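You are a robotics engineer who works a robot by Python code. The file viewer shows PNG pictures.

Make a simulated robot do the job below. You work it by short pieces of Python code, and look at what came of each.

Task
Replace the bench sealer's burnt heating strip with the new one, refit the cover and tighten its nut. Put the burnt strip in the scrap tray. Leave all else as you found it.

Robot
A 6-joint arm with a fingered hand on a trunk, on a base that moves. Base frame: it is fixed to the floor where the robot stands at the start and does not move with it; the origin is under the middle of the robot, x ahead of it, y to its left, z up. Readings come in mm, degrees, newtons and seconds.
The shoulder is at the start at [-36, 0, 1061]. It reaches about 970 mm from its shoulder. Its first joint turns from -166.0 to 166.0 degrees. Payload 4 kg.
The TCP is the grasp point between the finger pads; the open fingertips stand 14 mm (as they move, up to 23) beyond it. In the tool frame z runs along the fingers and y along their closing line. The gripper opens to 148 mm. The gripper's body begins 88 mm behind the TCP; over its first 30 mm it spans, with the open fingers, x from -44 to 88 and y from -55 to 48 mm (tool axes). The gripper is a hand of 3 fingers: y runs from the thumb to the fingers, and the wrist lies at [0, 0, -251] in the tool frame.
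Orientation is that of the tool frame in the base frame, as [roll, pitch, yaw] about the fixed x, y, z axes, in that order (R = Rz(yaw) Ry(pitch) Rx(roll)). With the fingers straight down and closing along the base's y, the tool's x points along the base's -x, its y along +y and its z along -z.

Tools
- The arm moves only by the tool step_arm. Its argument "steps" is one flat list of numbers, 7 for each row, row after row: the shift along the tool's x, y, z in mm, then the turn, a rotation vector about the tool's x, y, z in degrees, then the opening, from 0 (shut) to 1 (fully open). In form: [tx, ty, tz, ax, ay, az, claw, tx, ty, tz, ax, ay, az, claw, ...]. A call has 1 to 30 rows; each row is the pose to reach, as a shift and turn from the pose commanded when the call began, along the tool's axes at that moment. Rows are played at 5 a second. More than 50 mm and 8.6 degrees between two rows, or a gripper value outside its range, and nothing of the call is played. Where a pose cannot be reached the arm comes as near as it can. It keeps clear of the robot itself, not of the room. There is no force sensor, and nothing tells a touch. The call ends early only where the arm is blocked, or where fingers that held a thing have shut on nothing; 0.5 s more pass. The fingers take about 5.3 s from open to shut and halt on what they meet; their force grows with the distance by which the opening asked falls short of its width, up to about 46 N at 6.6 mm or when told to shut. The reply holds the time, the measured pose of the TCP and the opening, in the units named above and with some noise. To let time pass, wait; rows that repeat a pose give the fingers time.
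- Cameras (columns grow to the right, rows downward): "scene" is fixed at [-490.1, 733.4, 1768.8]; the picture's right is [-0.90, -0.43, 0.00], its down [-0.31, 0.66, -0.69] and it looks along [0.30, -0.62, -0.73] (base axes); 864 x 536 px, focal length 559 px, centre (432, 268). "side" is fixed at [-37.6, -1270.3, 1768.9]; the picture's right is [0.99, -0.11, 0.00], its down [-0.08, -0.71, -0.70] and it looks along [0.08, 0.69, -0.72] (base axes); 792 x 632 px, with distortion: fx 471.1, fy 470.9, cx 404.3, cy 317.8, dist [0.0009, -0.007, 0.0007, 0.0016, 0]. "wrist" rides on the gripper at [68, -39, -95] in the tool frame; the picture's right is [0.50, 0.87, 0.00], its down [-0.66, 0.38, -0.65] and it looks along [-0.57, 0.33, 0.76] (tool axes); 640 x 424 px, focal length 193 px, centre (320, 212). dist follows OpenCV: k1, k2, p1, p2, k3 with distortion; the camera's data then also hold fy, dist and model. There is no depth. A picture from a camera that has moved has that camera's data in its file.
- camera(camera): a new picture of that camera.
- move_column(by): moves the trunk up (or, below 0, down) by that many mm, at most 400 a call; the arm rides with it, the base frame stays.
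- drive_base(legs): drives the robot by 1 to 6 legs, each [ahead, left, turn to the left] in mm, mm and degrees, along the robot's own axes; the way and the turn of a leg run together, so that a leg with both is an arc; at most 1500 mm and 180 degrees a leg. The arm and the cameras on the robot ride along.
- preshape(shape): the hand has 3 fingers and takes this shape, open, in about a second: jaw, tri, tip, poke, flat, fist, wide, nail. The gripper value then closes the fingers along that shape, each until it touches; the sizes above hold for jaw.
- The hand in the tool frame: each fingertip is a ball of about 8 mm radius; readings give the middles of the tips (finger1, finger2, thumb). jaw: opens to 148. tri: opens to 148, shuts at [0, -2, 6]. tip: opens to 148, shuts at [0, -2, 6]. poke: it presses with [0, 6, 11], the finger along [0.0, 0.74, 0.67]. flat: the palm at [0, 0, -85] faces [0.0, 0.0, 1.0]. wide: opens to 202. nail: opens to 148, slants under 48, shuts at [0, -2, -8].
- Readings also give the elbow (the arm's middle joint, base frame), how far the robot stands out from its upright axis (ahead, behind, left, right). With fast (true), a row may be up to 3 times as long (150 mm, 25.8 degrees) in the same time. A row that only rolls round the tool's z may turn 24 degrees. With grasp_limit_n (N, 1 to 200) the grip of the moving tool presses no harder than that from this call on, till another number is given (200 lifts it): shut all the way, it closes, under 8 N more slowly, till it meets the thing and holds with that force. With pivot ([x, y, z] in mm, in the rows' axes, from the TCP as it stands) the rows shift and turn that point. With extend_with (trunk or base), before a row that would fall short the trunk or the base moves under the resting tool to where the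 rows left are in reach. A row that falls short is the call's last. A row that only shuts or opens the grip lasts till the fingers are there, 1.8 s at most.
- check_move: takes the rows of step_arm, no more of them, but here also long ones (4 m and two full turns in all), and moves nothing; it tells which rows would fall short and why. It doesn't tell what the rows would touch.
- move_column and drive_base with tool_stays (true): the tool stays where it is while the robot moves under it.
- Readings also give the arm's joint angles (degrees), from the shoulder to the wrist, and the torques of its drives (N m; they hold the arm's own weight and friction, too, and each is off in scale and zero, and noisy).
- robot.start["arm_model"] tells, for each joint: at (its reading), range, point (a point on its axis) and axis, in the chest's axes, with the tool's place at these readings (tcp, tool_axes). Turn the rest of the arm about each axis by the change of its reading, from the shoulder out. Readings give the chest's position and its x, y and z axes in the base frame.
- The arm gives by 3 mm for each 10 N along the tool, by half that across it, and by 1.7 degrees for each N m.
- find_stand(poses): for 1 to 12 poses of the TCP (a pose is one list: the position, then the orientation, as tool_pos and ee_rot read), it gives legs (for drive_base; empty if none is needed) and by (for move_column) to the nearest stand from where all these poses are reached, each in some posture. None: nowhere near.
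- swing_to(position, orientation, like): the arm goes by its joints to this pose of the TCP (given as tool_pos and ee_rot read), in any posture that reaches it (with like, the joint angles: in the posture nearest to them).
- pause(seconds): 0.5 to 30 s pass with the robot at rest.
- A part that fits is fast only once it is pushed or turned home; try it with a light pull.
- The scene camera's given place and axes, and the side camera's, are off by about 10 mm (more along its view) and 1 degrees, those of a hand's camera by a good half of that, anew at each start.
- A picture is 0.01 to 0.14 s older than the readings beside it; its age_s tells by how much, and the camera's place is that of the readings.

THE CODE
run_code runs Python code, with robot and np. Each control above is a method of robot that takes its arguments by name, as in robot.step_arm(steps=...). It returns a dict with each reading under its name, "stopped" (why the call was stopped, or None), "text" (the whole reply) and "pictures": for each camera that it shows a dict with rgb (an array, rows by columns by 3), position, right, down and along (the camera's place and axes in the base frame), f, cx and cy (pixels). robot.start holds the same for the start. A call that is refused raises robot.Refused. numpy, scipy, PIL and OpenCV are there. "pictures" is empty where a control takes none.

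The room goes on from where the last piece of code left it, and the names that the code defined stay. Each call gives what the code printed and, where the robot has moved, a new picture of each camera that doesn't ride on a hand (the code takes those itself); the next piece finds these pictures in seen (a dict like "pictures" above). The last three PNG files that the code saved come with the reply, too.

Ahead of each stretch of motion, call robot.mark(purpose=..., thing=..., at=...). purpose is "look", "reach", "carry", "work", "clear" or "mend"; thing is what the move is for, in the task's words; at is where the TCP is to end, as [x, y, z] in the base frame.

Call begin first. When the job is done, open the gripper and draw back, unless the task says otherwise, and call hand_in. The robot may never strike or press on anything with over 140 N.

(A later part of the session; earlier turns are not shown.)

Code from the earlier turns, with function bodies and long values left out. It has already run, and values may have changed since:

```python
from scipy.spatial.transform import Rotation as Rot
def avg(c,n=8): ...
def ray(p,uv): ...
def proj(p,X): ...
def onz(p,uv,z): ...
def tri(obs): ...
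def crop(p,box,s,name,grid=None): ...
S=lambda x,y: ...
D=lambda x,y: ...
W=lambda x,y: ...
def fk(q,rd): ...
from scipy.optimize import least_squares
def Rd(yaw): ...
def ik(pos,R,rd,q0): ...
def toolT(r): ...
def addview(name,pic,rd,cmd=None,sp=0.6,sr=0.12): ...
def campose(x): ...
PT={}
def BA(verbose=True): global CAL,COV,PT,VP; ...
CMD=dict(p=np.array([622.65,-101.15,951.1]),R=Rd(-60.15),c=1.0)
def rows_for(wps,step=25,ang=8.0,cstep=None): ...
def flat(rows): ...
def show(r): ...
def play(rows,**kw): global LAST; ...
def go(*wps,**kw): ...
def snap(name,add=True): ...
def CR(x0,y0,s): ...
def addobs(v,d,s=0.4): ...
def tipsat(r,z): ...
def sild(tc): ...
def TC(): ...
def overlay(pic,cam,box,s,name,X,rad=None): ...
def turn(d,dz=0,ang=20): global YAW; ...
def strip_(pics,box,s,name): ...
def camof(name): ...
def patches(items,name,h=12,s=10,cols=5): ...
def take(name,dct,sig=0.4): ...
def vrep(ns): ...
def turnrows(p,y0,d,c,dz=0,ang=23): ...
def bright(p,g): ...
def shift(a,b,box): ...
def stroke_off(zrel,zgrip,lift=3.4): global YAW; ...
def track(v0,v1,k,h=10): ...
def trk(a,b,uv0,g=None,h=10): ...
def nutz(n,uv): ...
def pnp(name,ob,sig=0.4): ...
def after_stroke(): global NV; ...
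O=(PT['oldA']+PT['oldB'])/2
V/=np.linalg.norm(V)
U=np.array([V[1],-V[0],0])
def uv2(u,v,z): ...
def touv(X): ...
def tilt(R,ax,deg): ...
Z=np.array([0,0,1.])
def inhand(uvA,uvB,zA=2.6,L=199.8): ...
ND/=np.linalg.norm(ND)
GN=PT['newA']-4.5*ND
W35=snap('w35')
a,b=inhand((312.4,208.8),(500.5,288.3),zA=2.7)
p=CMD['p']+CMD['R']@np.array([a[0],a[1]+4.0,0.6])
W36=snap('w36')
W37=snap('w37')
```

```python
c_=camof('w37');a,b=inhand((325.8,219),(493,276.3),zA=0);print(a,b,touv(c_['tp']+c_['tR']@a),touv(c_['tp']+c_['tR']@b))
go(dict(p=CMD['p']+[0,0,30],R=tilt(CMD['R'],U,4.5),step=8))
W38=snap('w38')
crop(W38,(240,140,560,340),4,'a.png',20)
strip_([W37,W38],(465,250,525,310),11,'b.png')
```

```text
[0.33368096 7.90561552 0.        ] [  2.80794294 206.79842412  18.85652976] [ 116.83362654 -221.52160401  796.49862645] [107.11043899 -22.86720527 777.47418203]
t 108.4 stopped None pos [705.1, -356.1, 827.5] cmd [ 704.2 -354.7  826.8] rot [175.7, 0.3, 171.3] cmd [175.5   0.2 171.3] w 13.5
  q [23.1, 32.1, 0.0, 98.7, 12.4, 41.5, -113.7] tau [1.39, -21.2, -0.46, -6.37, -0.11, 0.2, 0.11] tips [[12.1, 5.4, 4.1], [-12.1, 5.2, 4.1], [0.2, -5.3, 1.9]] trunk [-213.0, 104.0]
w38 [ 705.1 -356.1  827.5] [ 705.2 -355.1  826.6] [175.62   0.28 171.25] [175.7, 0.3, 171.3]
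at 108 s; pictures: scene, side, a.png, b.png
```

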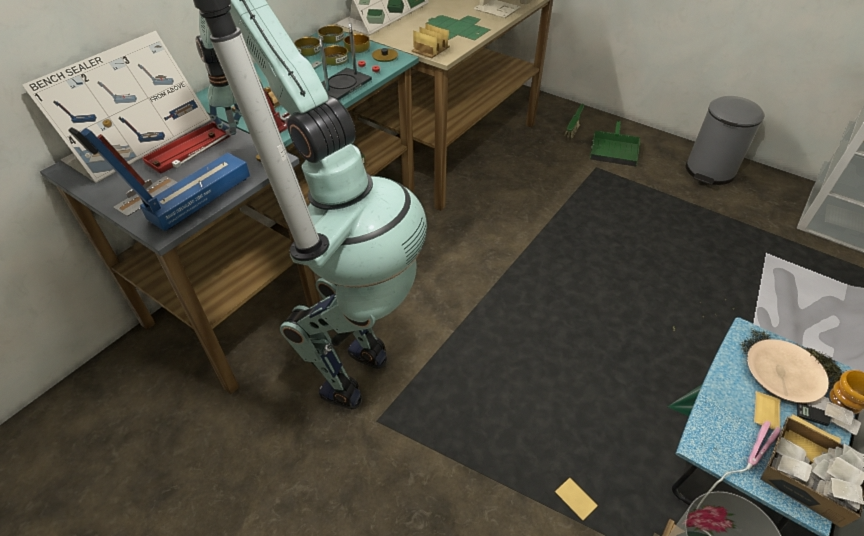

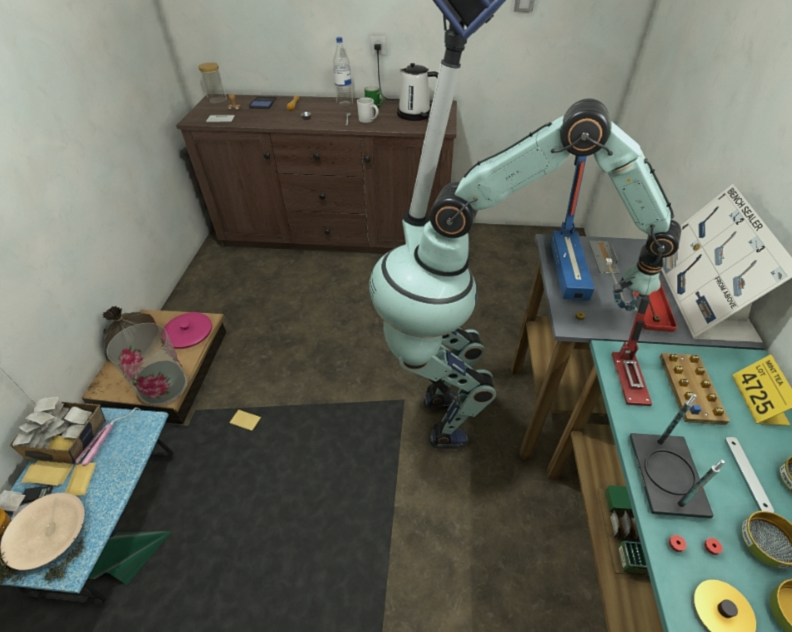

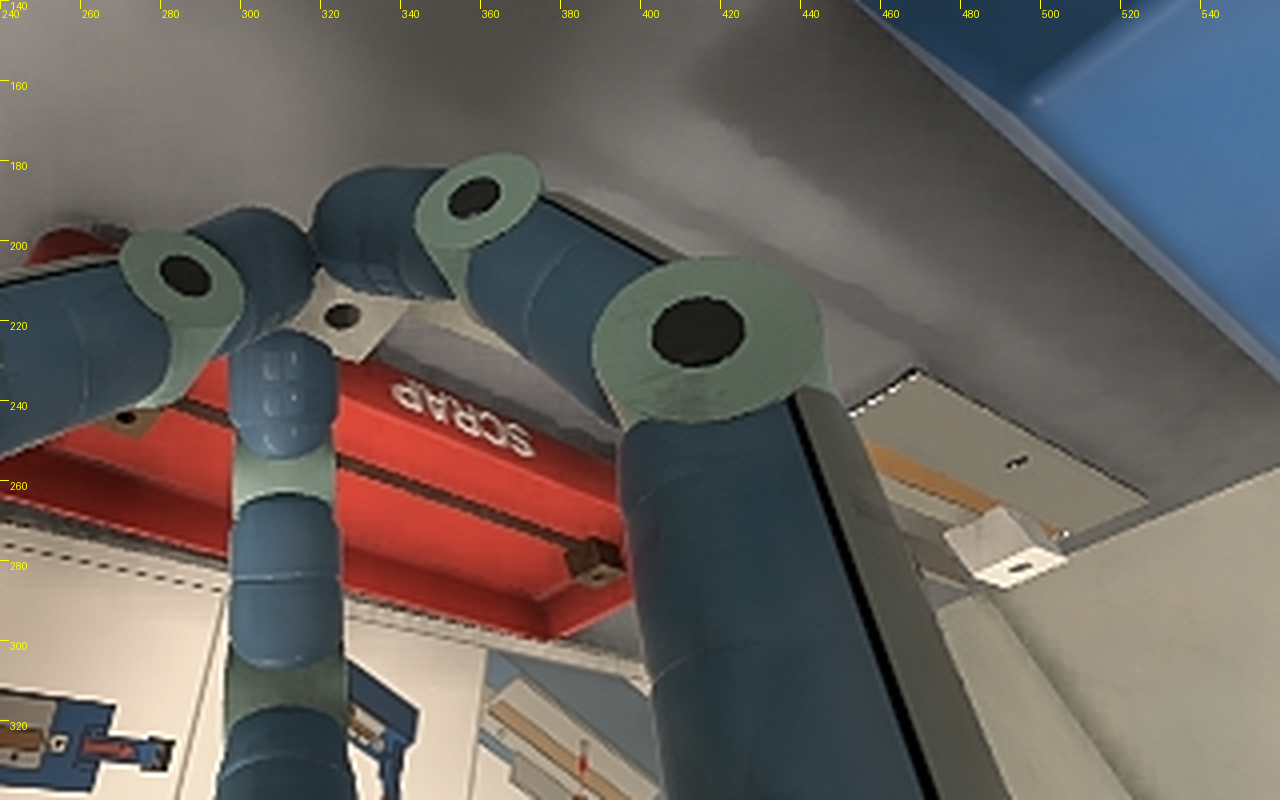

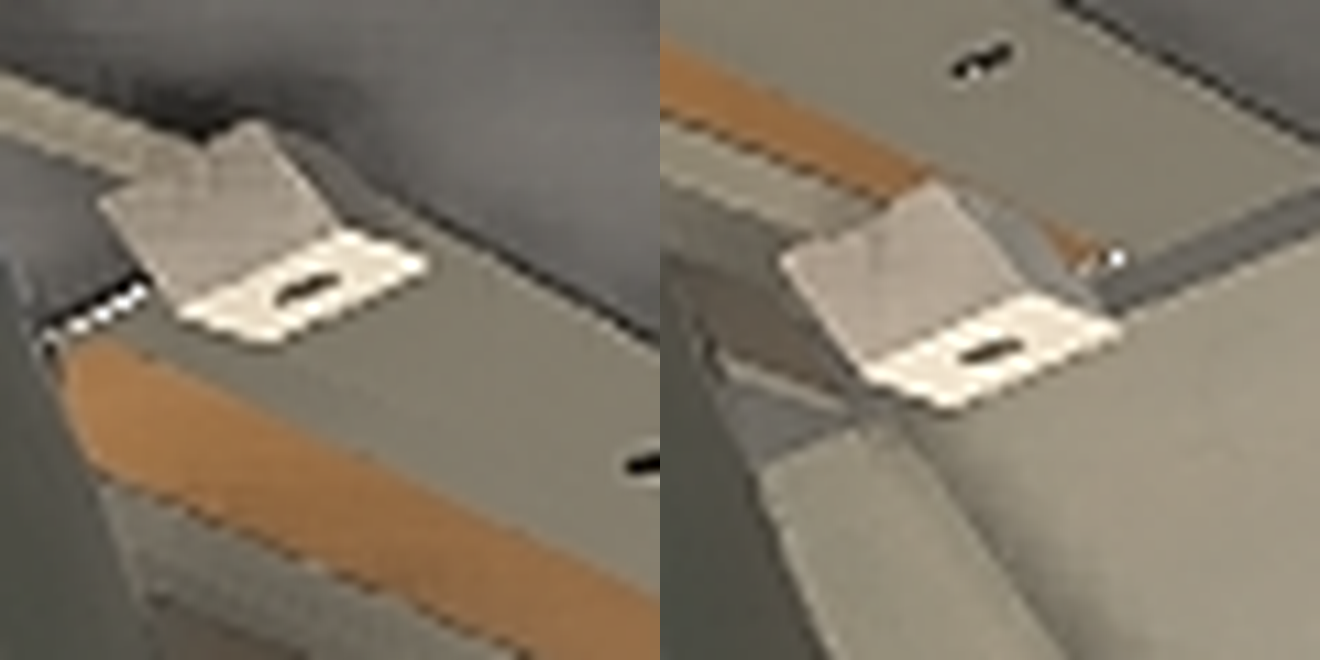

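```python
def strip_pose(a,b,A_,B_,roll=0):
    def frame(y,zh):
        y=y/np.linalg.norm(y);x=np.cross(y,zh);x/=np.linalg.norm(x);return np.array([x,y,np.cross(x,y)]).T
    R=frame(B_-A_,-Z)@frame(b-a,np.array([np.radians(roll),0,1.])).T
    return A_-R@a,R
a,b=inhand((325.6,218.9),(495,282),zA=0);print(a,b)
PA,PB=PT['oldA'].copy(),PT['oldB'].copy()
pt,Rt=strip_pose(a,b,PA+[0,0,21],PB+[0,0,18]);print(pt,Rot.from_matrix(Rt).as_euler('xyz',degrees=True))
OFFS=np.array([1.1,-1.1,-1.0]);pt=pt-OFFS
p=CMD['p'].copy()
go(dict(p=p+[-5,8,25],step=13),dict(p=p+[-20,35,38],step=20),dict(p=pt+[8,-13,12],R=Rt,step=22),dict(p=pt,step=7))
W39=snap('w39')
crop(W39,(0,0,640,424),2,'a.png',20)
crop(W39,(440,205,530,305),11,'b.png',5)
crop(W39,(290,155,370,235),12,'c.png',5)
```

```text
[0.34371438 7.75664616 0.        ] [  1.05639643 207.09659956  13.53200138]
[ 613.64436243 -214.76606642  848.78084809] [ 1.77010882e+02 -1.06818748e-02  1.69112385e+02]
t 111.5 stopped None pos [611.8, -214.4, 847.8] cmd [ 612.5 -213.7  849.8] rot [177.0, 0.0, 169.4] cmd [177.   -0.  169.1] w 13.4
  q [8.3, 15.8, 0.0, 125.1, 9.1, 29.4, -95.7] tau [0.42, -15.53, -0.29, -5.16, -0.02, 0.08, 0.06] tips [[12.1, 5.4, 4.1], [-12.1, 5.2, 4.1], [-0.1, -5.6, 3.0]] trunk [-213.0, 104.0]
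w39 [ 611.8 -214.4  847.8] [ 613.  -215.2  847.4] [ 1.7707e+02 -1.0000e-02  1.6932e+02] [177.0, 0.0, 169.4]
at 112 s; pictures: scene, side, a.png, b.png, c.png
```

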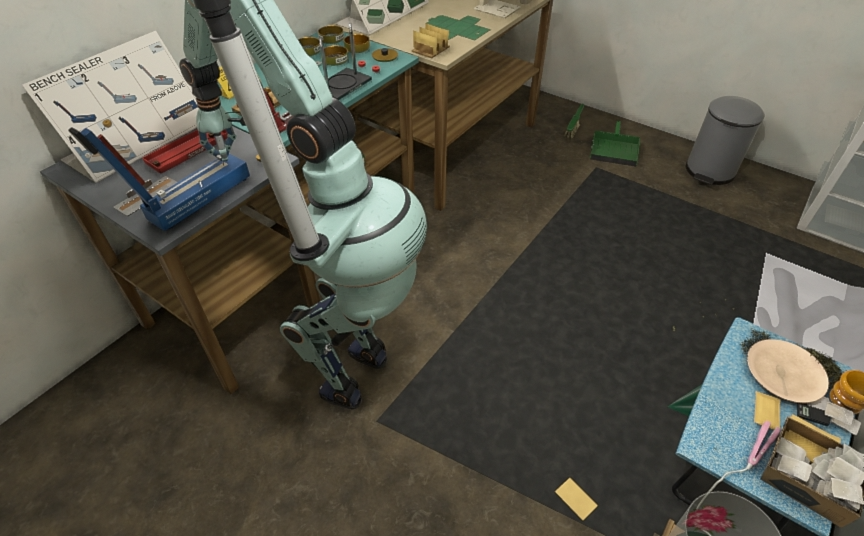

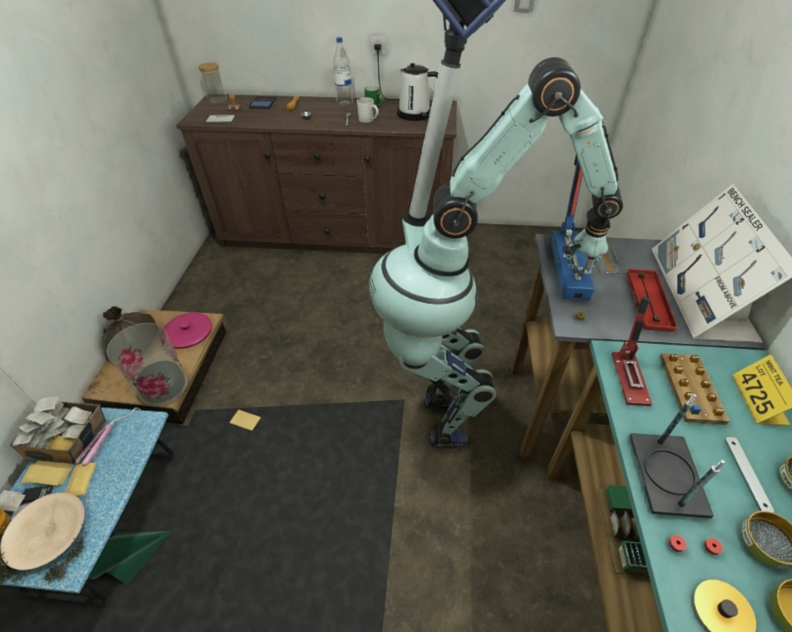

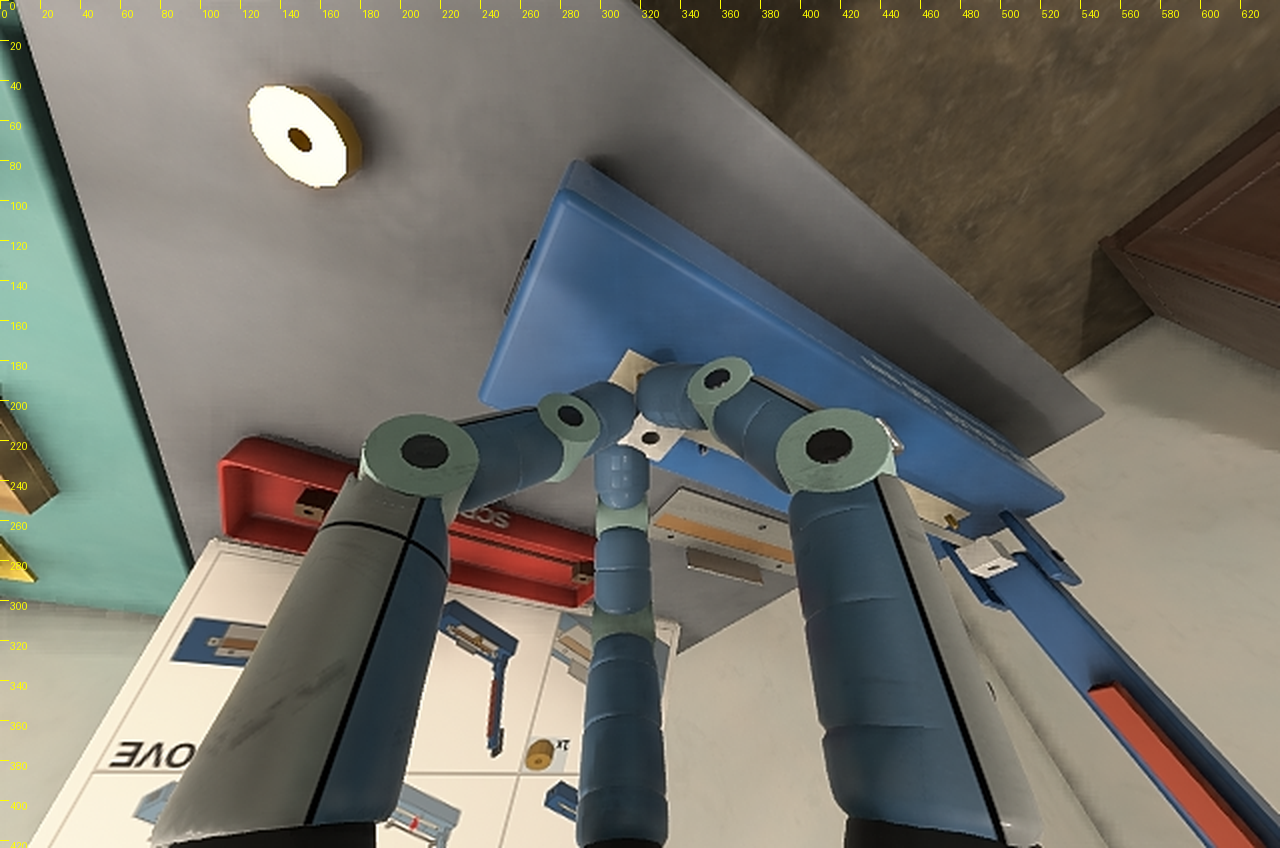

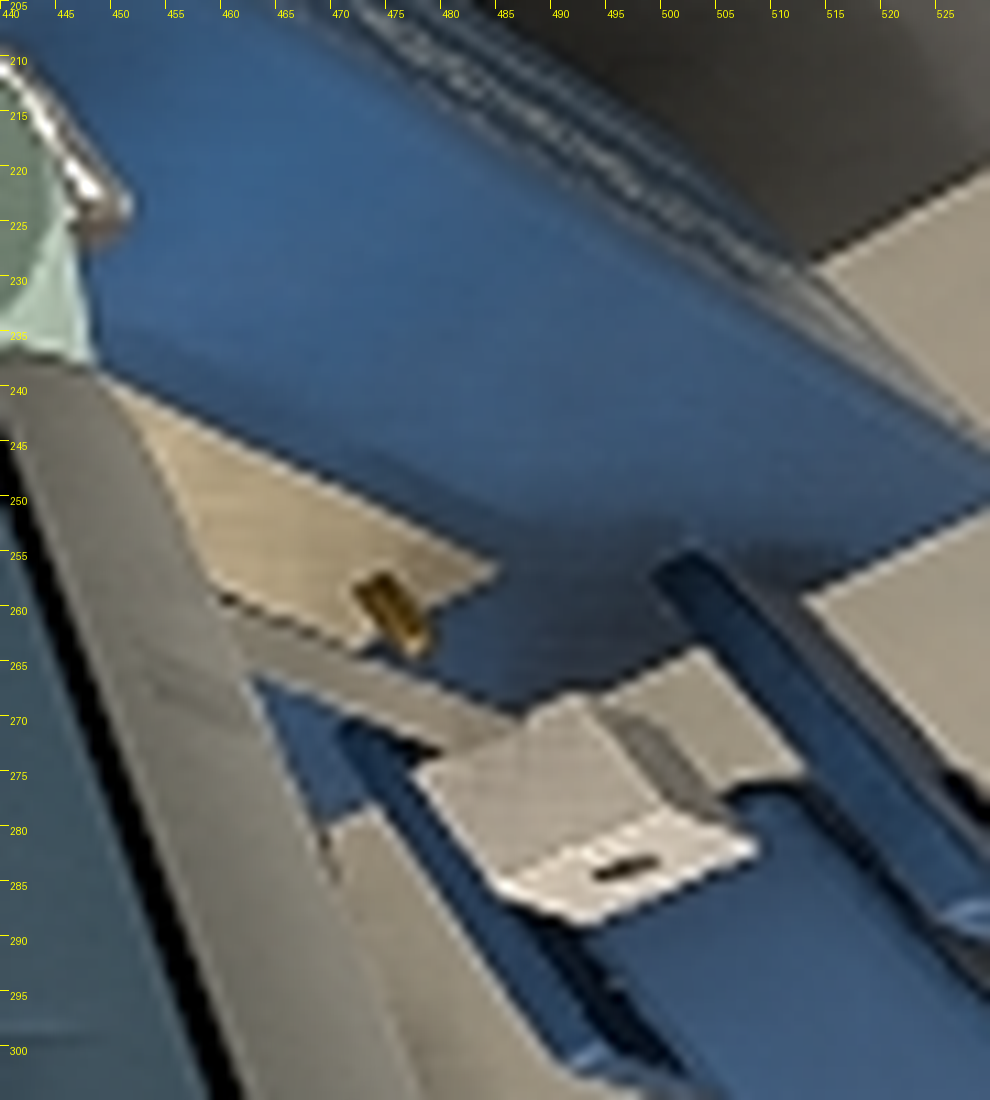

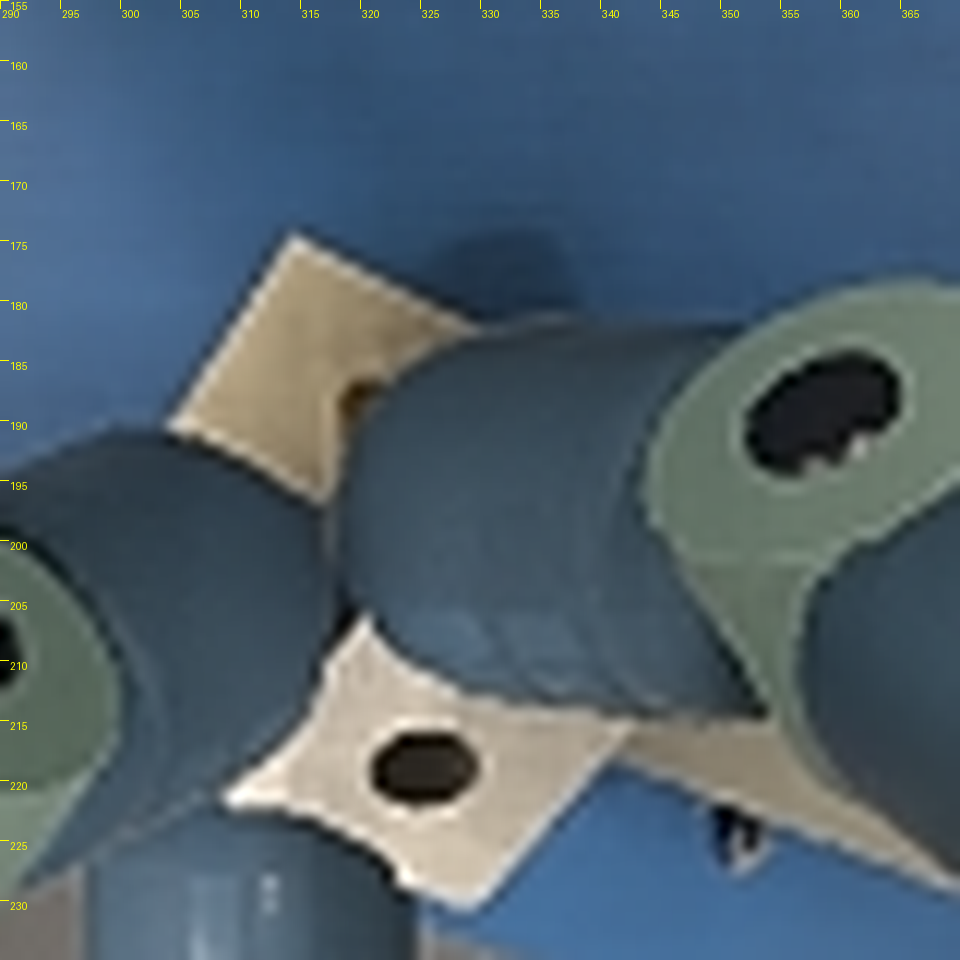

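```python
PT['padA']=onz(VP['w23'],CR(285,150,13)(272,147),816.2);print('padA',touv(PT['padA']),touv(onz(VP['w18'],CR(440,0,10)(476,33),816.2)))
def blob(pic,uv,h=9):
    u0,v0=int(round(uv[0]))-h,int(round(uv[1]))-h
    g=pic['rgb'][v0:v0+2*h,u0:u0+2*h].astype(float).mean(2);hi=np.median(np.r_[g[0],g[-1],g[:,0],g[:,-1]]);lo=np.percentile(g,3)
    w=np.clip((hi-g)/(hi-lo)*2-.4,0,1);yy,xx=np.mgrid[v0:v0+2*h,u0:u0+2*h]+.5
    return np.array([(w*xx).sum(),(w*yy).sum()])/w.sum()
Bc=CR(440,205,11);Cc=CR(290,155,12)
PT['padB']=uv2(touv(PT['padA'])[0],-touv(PT['padA'])[1],816.2);PT['postB0']=PB-[0,0,12];PT['postB1']=PB-[0,0,4.5]
nb=blob(W39,proj(camof('w39'),PT['nutP']),10)
ob=[('padA',Cc(293,231)),('padB',Bc(503,570)),('postB0',Bc(373,588)),('nutP',nb)]
c_=pnp('w39',ob);vrep(['w39']);print([(proj(c_,PT[k])-uv).round(1) for k,uv in ob])
def onv(c,uv,v):
    o,d=ray(c,uv);return touv(o+d*(v-(o-O)@V)/(d@V))
print('postB top',onv(c_,Bc(418,645),99.9),'stud top',onv(c_,Bc(108,217),0.2),'pinA top',onv(c_,Cc(740,857),-59.9))
def fitstrip(ob,x0=0.0):
    tc=TC()
    def T(y,m): return y[:3]+Rot.from_rotvec(np.radians(y[3:])).as_matrix()@np.array(m,float)
    def f(y): return np.concatenate([[(y[0]-x0)/0.35,y[4]/3]]+[(proj(tc,T(y,m))-uv)/s for m,uv,s in ob])
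    s=least_squares(f,[0,7,0,-3,0,0]);print('strip fit',s.x.round(2),'cost',round(2*s.cost,1),'+-',np.sqrt(np.diag(np.linalg.inv(s.jac.T@s.jac))).round(2))
    return lambda m:T(s.x,m)
L=199.8
so=[((0,0,0),Cc(424,768),.2),((8,-8,0),Cc(365,607),.6),((8,8,0),Cc(640,725),.8),((-8,8,0),Cc(470,918),.5),((-8,-8,0),Cc(215,798),.6),
((0,L,0),Bc(626,869),.25),((8,L-8,0),Bc(665,803),.5),((8,L+8,0),Bc(768,850),.5),((-8,L+8,0),Bc(583,930),.5),((-8,L-8,0),Bc(483,885),.5),((8,L-8,12),Bc(578,688),.5),((-8,L-8,12),Bc(408,768),.5)]
Ts=fitstrip(so)
for m in [(0,0,0),(0,0,12),(0,L,0),(0,L,12)]: print(m,touv(c_['tp']+c_['tR']@Ts(m)).round(2))
```

```text
padA [  -7.80875148 -109.69201707  816.2       ] [   8.06681376 -109.82009696  816.2       ]
w39 pnp cost 5.8 [ 0.56  1.01  0.36  0.   -0.01  0.09]
w39 [ 612.9 -213.8  848. ] [177.03   0.   169.45] minus cmd [ 0.4 -0.1 -1.8] [-0.02 -0.01  0.34]
[array([0. , 0.3]), array([0.1, 0.1]), array([ 0.1, -0.3]), array([0. , 0.1])]
postB top [1.60664516e-01 9.99000000e+01 8.23047193e+02] stud top [-2.78867906e+01  2.00000000e-01  8.32288075e+02] pinA top [ 17.45117021 -59.9        822.49936713]
strip fit [-0.05  7.79  0.32  3.17  0.72 -0.36] cost 17.6 +- [0.34 0.25 0.46 0.11 0.85 0.1 ]
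(0, 0, 0) [-3.6000e-01 -9.8850e+01  8.4805e+02]
(0, 0, 12) [-5.1000e-01 -9.8900e+01  8.3605e+02]
(0, 199.8, 0) [ -2.29 100.93 847.39]
(0, 199.8, 12) [ -2.44 100.89 835.39]
at 112 s; pictures: none, as the robot has not moved
```

```python
def correct(c_,a,b,A_,B_):
    Aw,Bw=c_['tp']+c_['tR']@a,c_['tp']+c_['tR']@b
    d0=(Bw-Aw)/np.linalg.norm(Bw-Aw);d1=(B_-A_)/np.linalg.norm(B_-A_);dR=Rot.from_rotvec(np.cross(d0,d1)).as_matrix()
    tp=(A_+B_)/2+dR@(c_['tp']-(Aw+Bw)/2)
    return CMD['p']+tp-c_['tp'],dR@CMD['R']
pt,Rt=correct(c_,Ts((0,0,12)),Ts((0,L,12)),PA+[0,0,-2.5],PB+[0,0,-3.0])
go(dict(p=pt+[0,0,4],R=Rt,step=4),dict(p=pt,step=2))
W40=snap('w40')
crop(W40,(440,205,530,305),11,'b.png',5)
crop(W40,(290,155,370,235),12,'c.png',5)
```

```text
t 112.6 stopped None pos [612.8, -215.5, 840.1] cmd [ 613.  -214.7  839.4] rot [177.0, 0.1, 168.9] cmd [177.   -0.  168.6] w 13.4
  q [8.4, 17.2, 0.0, 125.0, 9.5, 28.2, -95.8] tau [-0.23, -15.3, -0.34, -5.25, -0.18, 0.19, 0.15] tips [[11.4, 3.5, 4.1], [-12.1, 5.2, 4.1], [-0.1, -5.6, 3.0]] trunk [-213.0, 104.0]
w40 [ 612.8 -215.5  840.1] [ 614.9 -215.9  839.5] [ 1.7700e+02 -2.0000e-02  1.6883e+02] [177.0, 0.1, 168.9]
at 113 s; pictures: scene, side, b.png, c.png
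```

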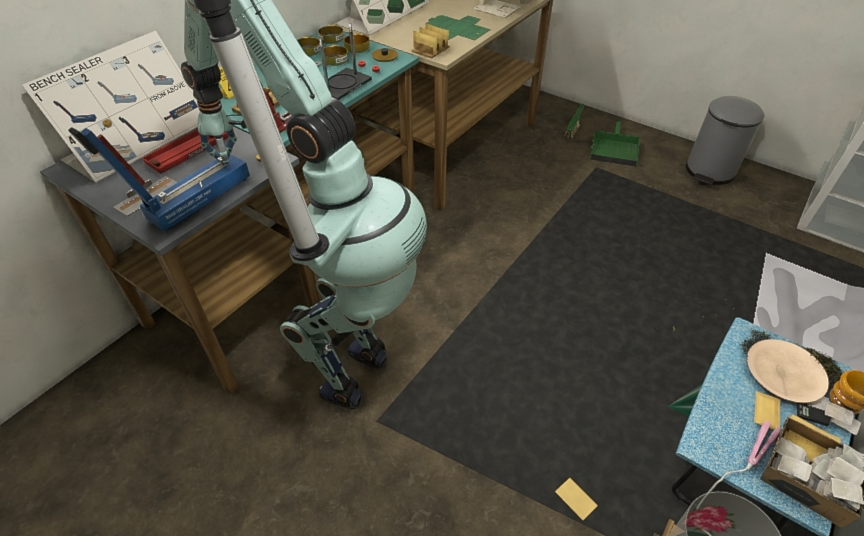

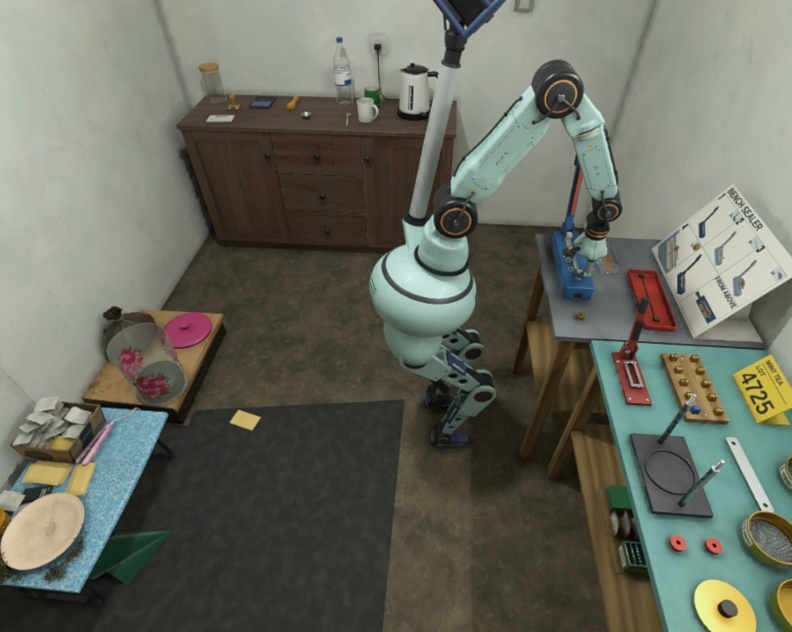

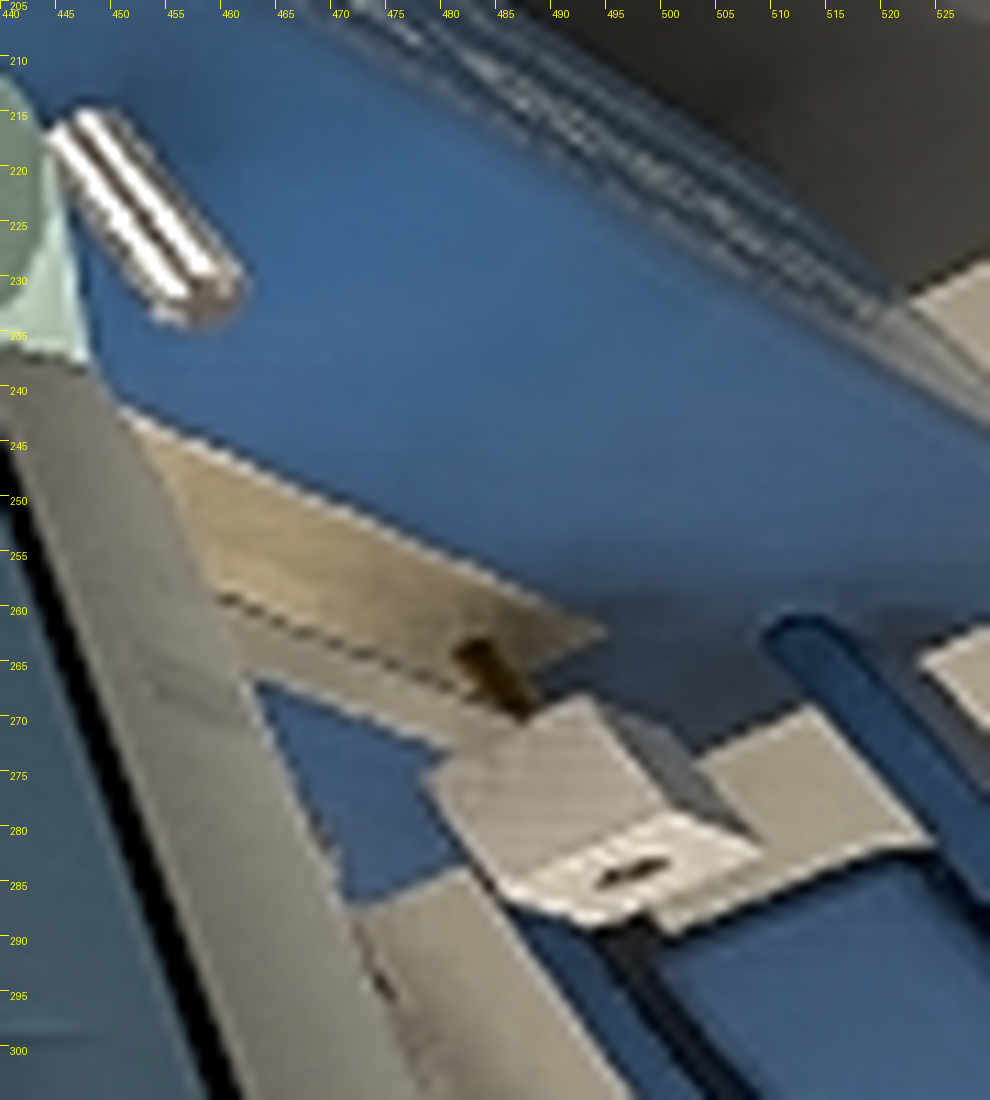

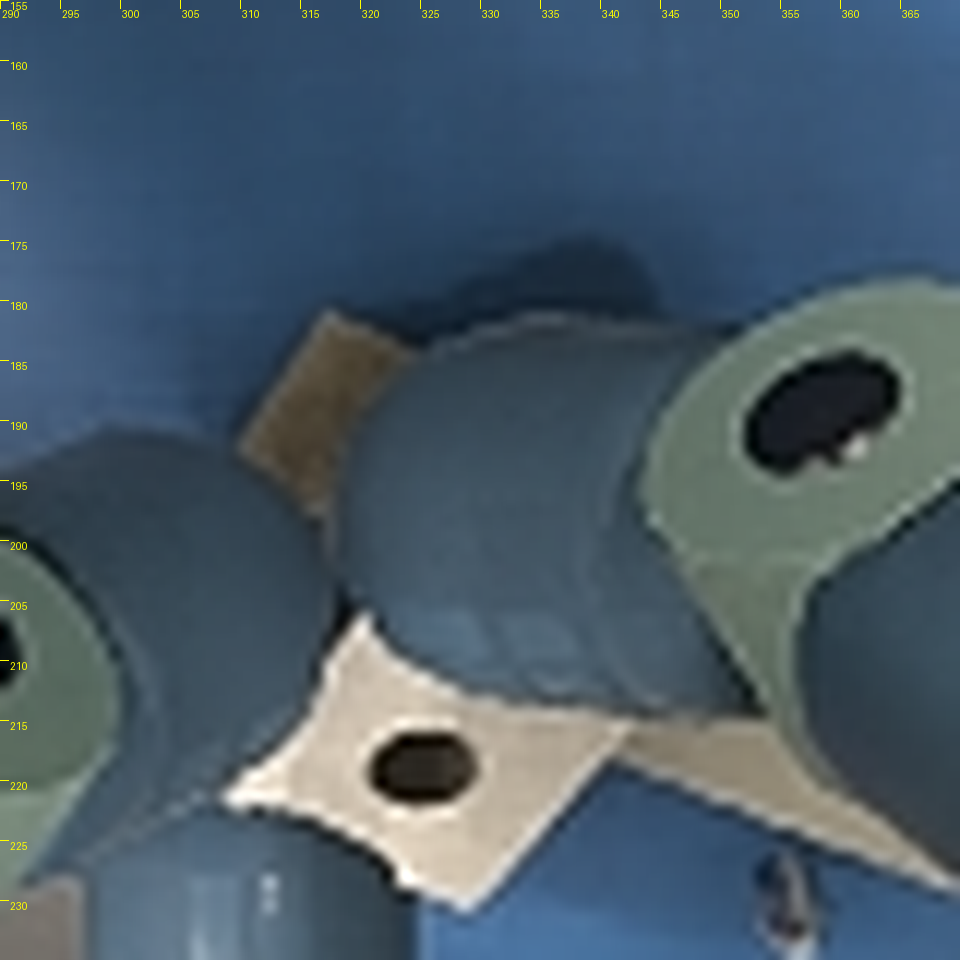

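```python
nb=blob(W40,proj(camof('w40'),PT['nutP']),10)
ob=[('padA',Cc(329,307)),('padB',Bc(611,632)),('postB0',Bc(473,653)),('nutP',nb)]
c_=pnp('w40',ob);vrep(['w40']);print([(proj(c_,PT[k])-uv).round(1) for k,uv in ob])
dB=np.array([6,4])/11;dA=np.array([-2,-1])/12
Ts=fitstrip([(m,uv+(dB if m[1]>100 else dA),s) for m,uv,s in so])
for m in [(0,0,0),(0,0,12),(0,L,0),(0,L,12)]: print(m,touv(c_['tp']+c_['tR']@Ts(m)).round(2))
print('stud top',onv(c_,Bc(210,300),0.2),'base',onv(c_,Bc(84,130),0.2))
```

```text
w40 pnp cost 5.7 [ 0.48  0.58 -0.9  -0.03 -0.    0.06]
w40 [ 614.3 -215.1  838.9] [1.7703e+02 5.0000e-02 1.6892e+02] minus cmd [ 1.4 -0.4 -0.5] [-0.04 -0.05  0.33]
[array([-0.1,  0.1]), array([-0.1,  0.1]), array([ 0.1, -0.5]), array([0.1, 0.1])]
strip fit [-0.06  7.67  0.34  3.01  0.73 -0.43] cost 17.0 +- [0.34 0.25 0.46 0.11 0.85 0.1 ]
(0, 0, 0) [   1.34 -100.03  838.94]
(0, 0, 12) [   1.2  -100.04  826.94]
(0, 199.8, 0) [  1.04  99.77 838.82]
(0, 199.8, 12) [  0.9   99.76 826.82]
stud top [-2.70421811e+01  2.00000000e-01  8.32106217e+02] base [-2.72672228e+01  2.00000000e-01  8.15727981e+02]
at 113 s; pictures: none, as the robot has not moved
```

```python
p=CMD['p']-0.9*U+0.15*V
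go(dict(p=p+[0,0,-1.5]),dict(p=p+[0,0,-8.5],step=1.5))
W41=snap('w41')
crop(W41,(440,205,530,305),11,'b.png',5)
crop(W41,(290,155,370,235),12,'c.png',5)
```

```text
t 114.2 stopped None pos [613.9, -214.2, 831.0] cmd [ 612.1 -214.4  830.9] rot [177.0, 0.1, 168.9] cmd [177.   -0.  168.6] w 13.3
  q [8.4, 18.4, 0.0, 125.2, 10.0, 26.8, -96.2] tau [0.26, -16.08, -0.45, -4.56, -0.12, 0.1, 0.1] tips [[11.4, 3.5, 4.1], [-12.1, 5.2, 4.1], [0.0, -7.4, 3.1]] trunk [-213.0, 104.0]
w41 [ 613.9 -214.2  831. ] [ 613.8 -215.6  830.3] [ 1.7699e+02 -8.0000e-02  1.6886e+02] [177.0, 0.1, 168.9]
at 114 s; pictures: scene, side, b.png, c.png
```

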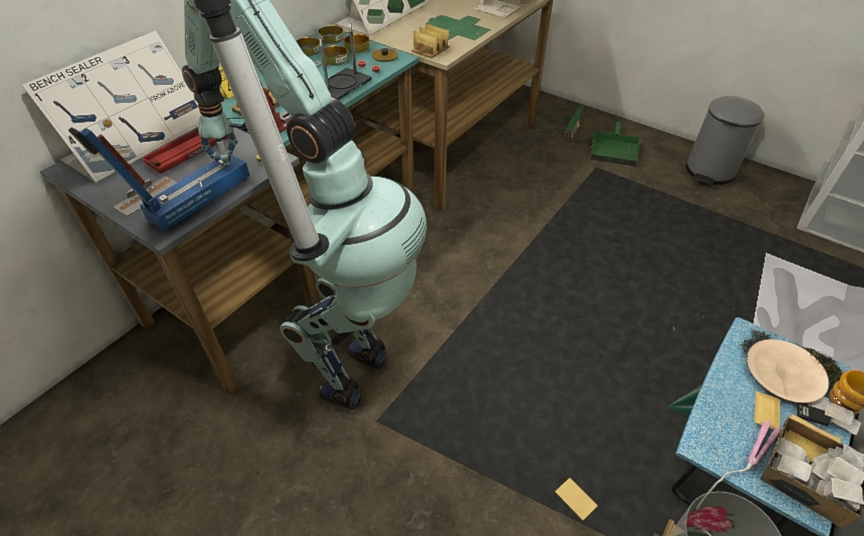

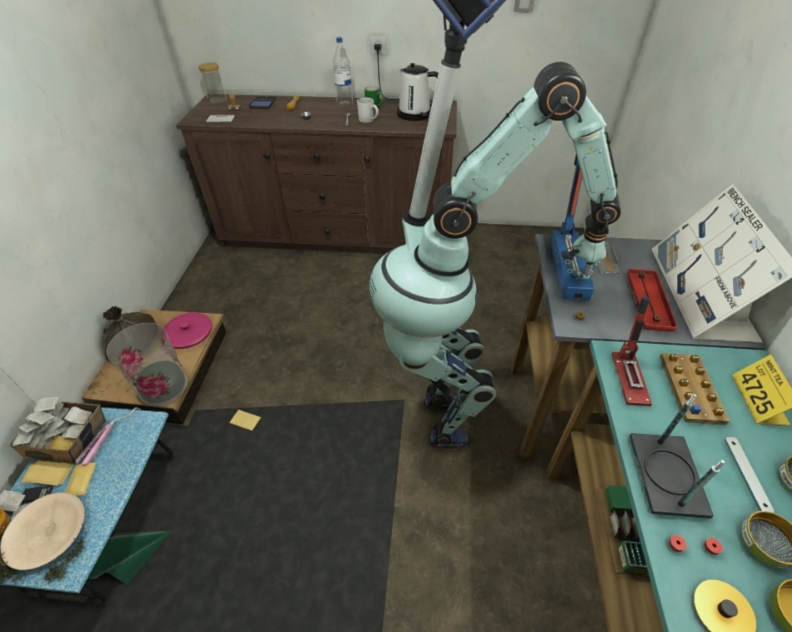

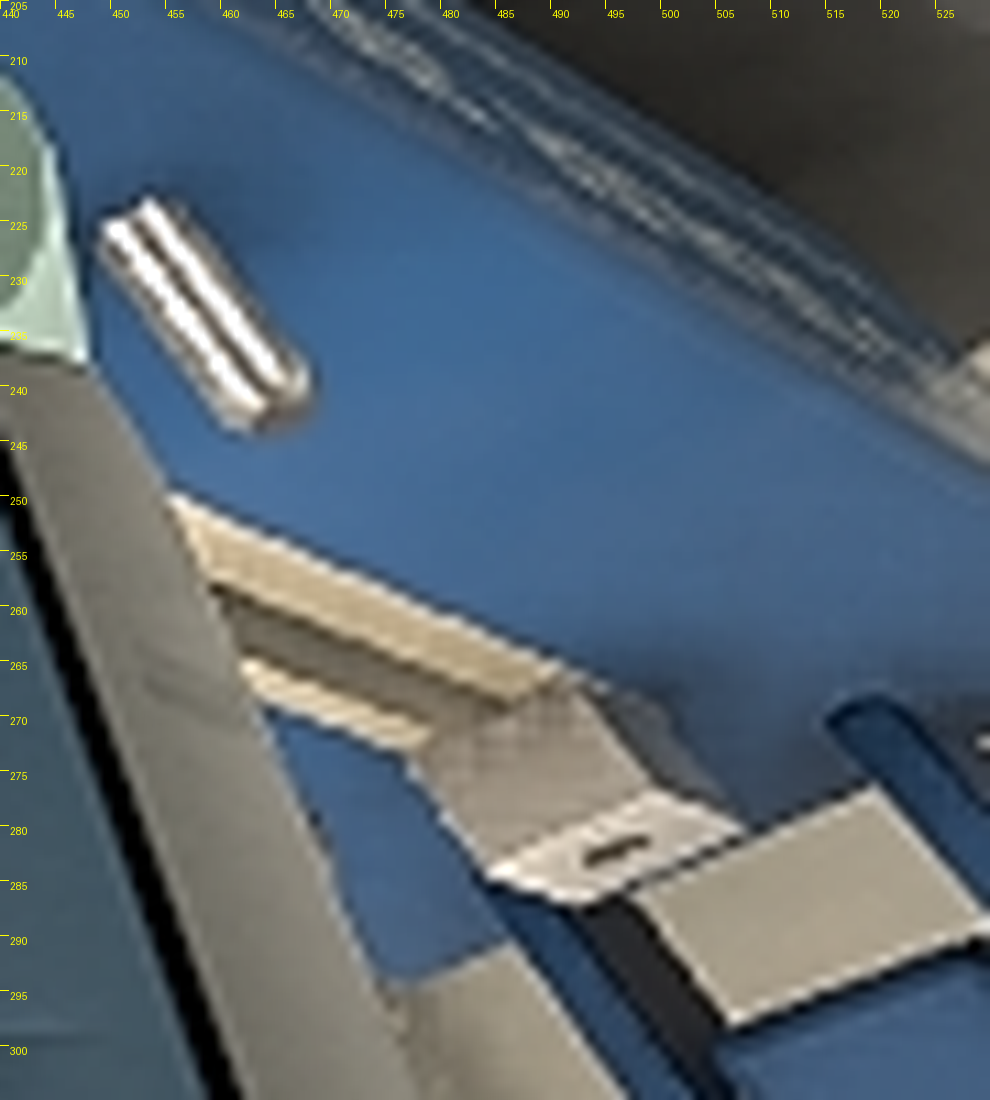

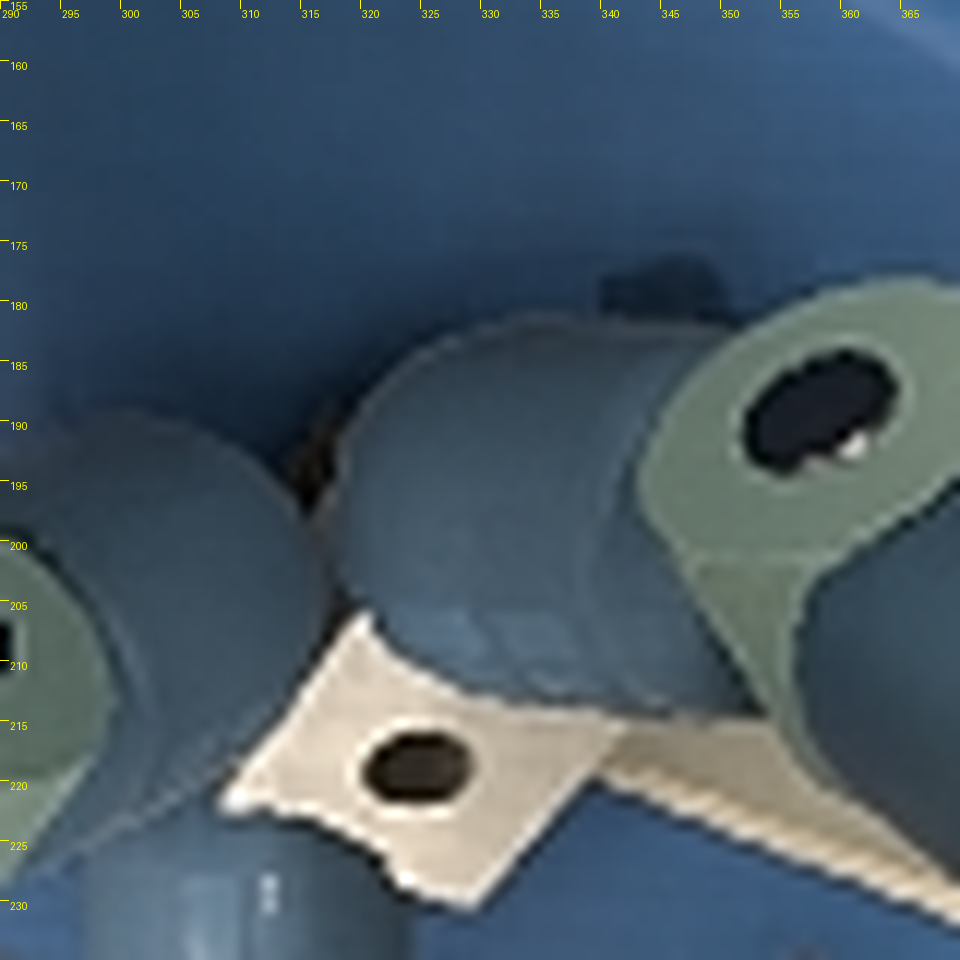

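```python
robot.mark(purpose='work',thing='new strip (press home)',at=list((CMD['p']+[1,0,-3]).round(0)))
go(dict(p=CMD['p']+[0,0,-3.6],step=1.8))
W42=snap('w42',False)
robot.mark(purpose='clear',thing='new strip',at=list((CMD['p']+[0,0,30]).round(0)))
p=CMD['p'].copy()
go(dict(p=p+[0,0,1.5],w=16),dict(p=p+[0,0,3],w=24),dict(p=p+[0,0,4],w=28),dict(p=p+[0,0,10],step=6),dict(p=p+[3,4,32],step=12))
W43=snap('w43')
crop(W43,(0,0,640,424),2,'a.png',20)
crop(W42,(440,205,530,305),11,'b.png',5)
crop(W43,(290,155,370,235),12,'c.png',5)
```

```text
t 114.9 stopped None pos [613.2, -216.4, 829.6] cmd [ 612.1 -214.4  827.3] rot [177.0, 0.1, 168.9] cmd [177.   -0.  168.6] w 13.8
  q [8.4, 18.6, 0.0, 125.1, 10.0, 26.5, -96.3] tau [0.03, -12.92, -0.41, -4.0, -0.15, -0.11, 0.12] tips [[11.4, 3.5, 4.1], [-12.1, 5.2, 4.1], [0.0, -7.4, 3.1]] trunk [-213.0, 104.0]
t 117.0 stopped None pos [615.8, -210.4, 857.9] cmd [ 615.1 -210.4  859.3] rot [177.0, 0.1, 168.9] cmd [177.   -0.  168.6] w 29.6
  q [7.7, 14.7, 0.0, 124.3, 8.5, 31.2, -93.9] tau [0.08, -14.66, -0.42, -5.52, 0.0, 0.1, 0.07] tips [[18.9, 10.6, 5.2], [-19.8, 11.0, 4.7], [0.4, -21.6, 5.3]] trunk [-213.0, 104.0]
w43 [ 615.8 -210.4  857.9] [ 616.3 -210.   858.4] [ 1.7693e+02 -1.4000e-01  1.6887e+02] [177.0, 0.1, 168.9]
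at 117 s; pictures: scene, side, a.png, b.png, c.png
```

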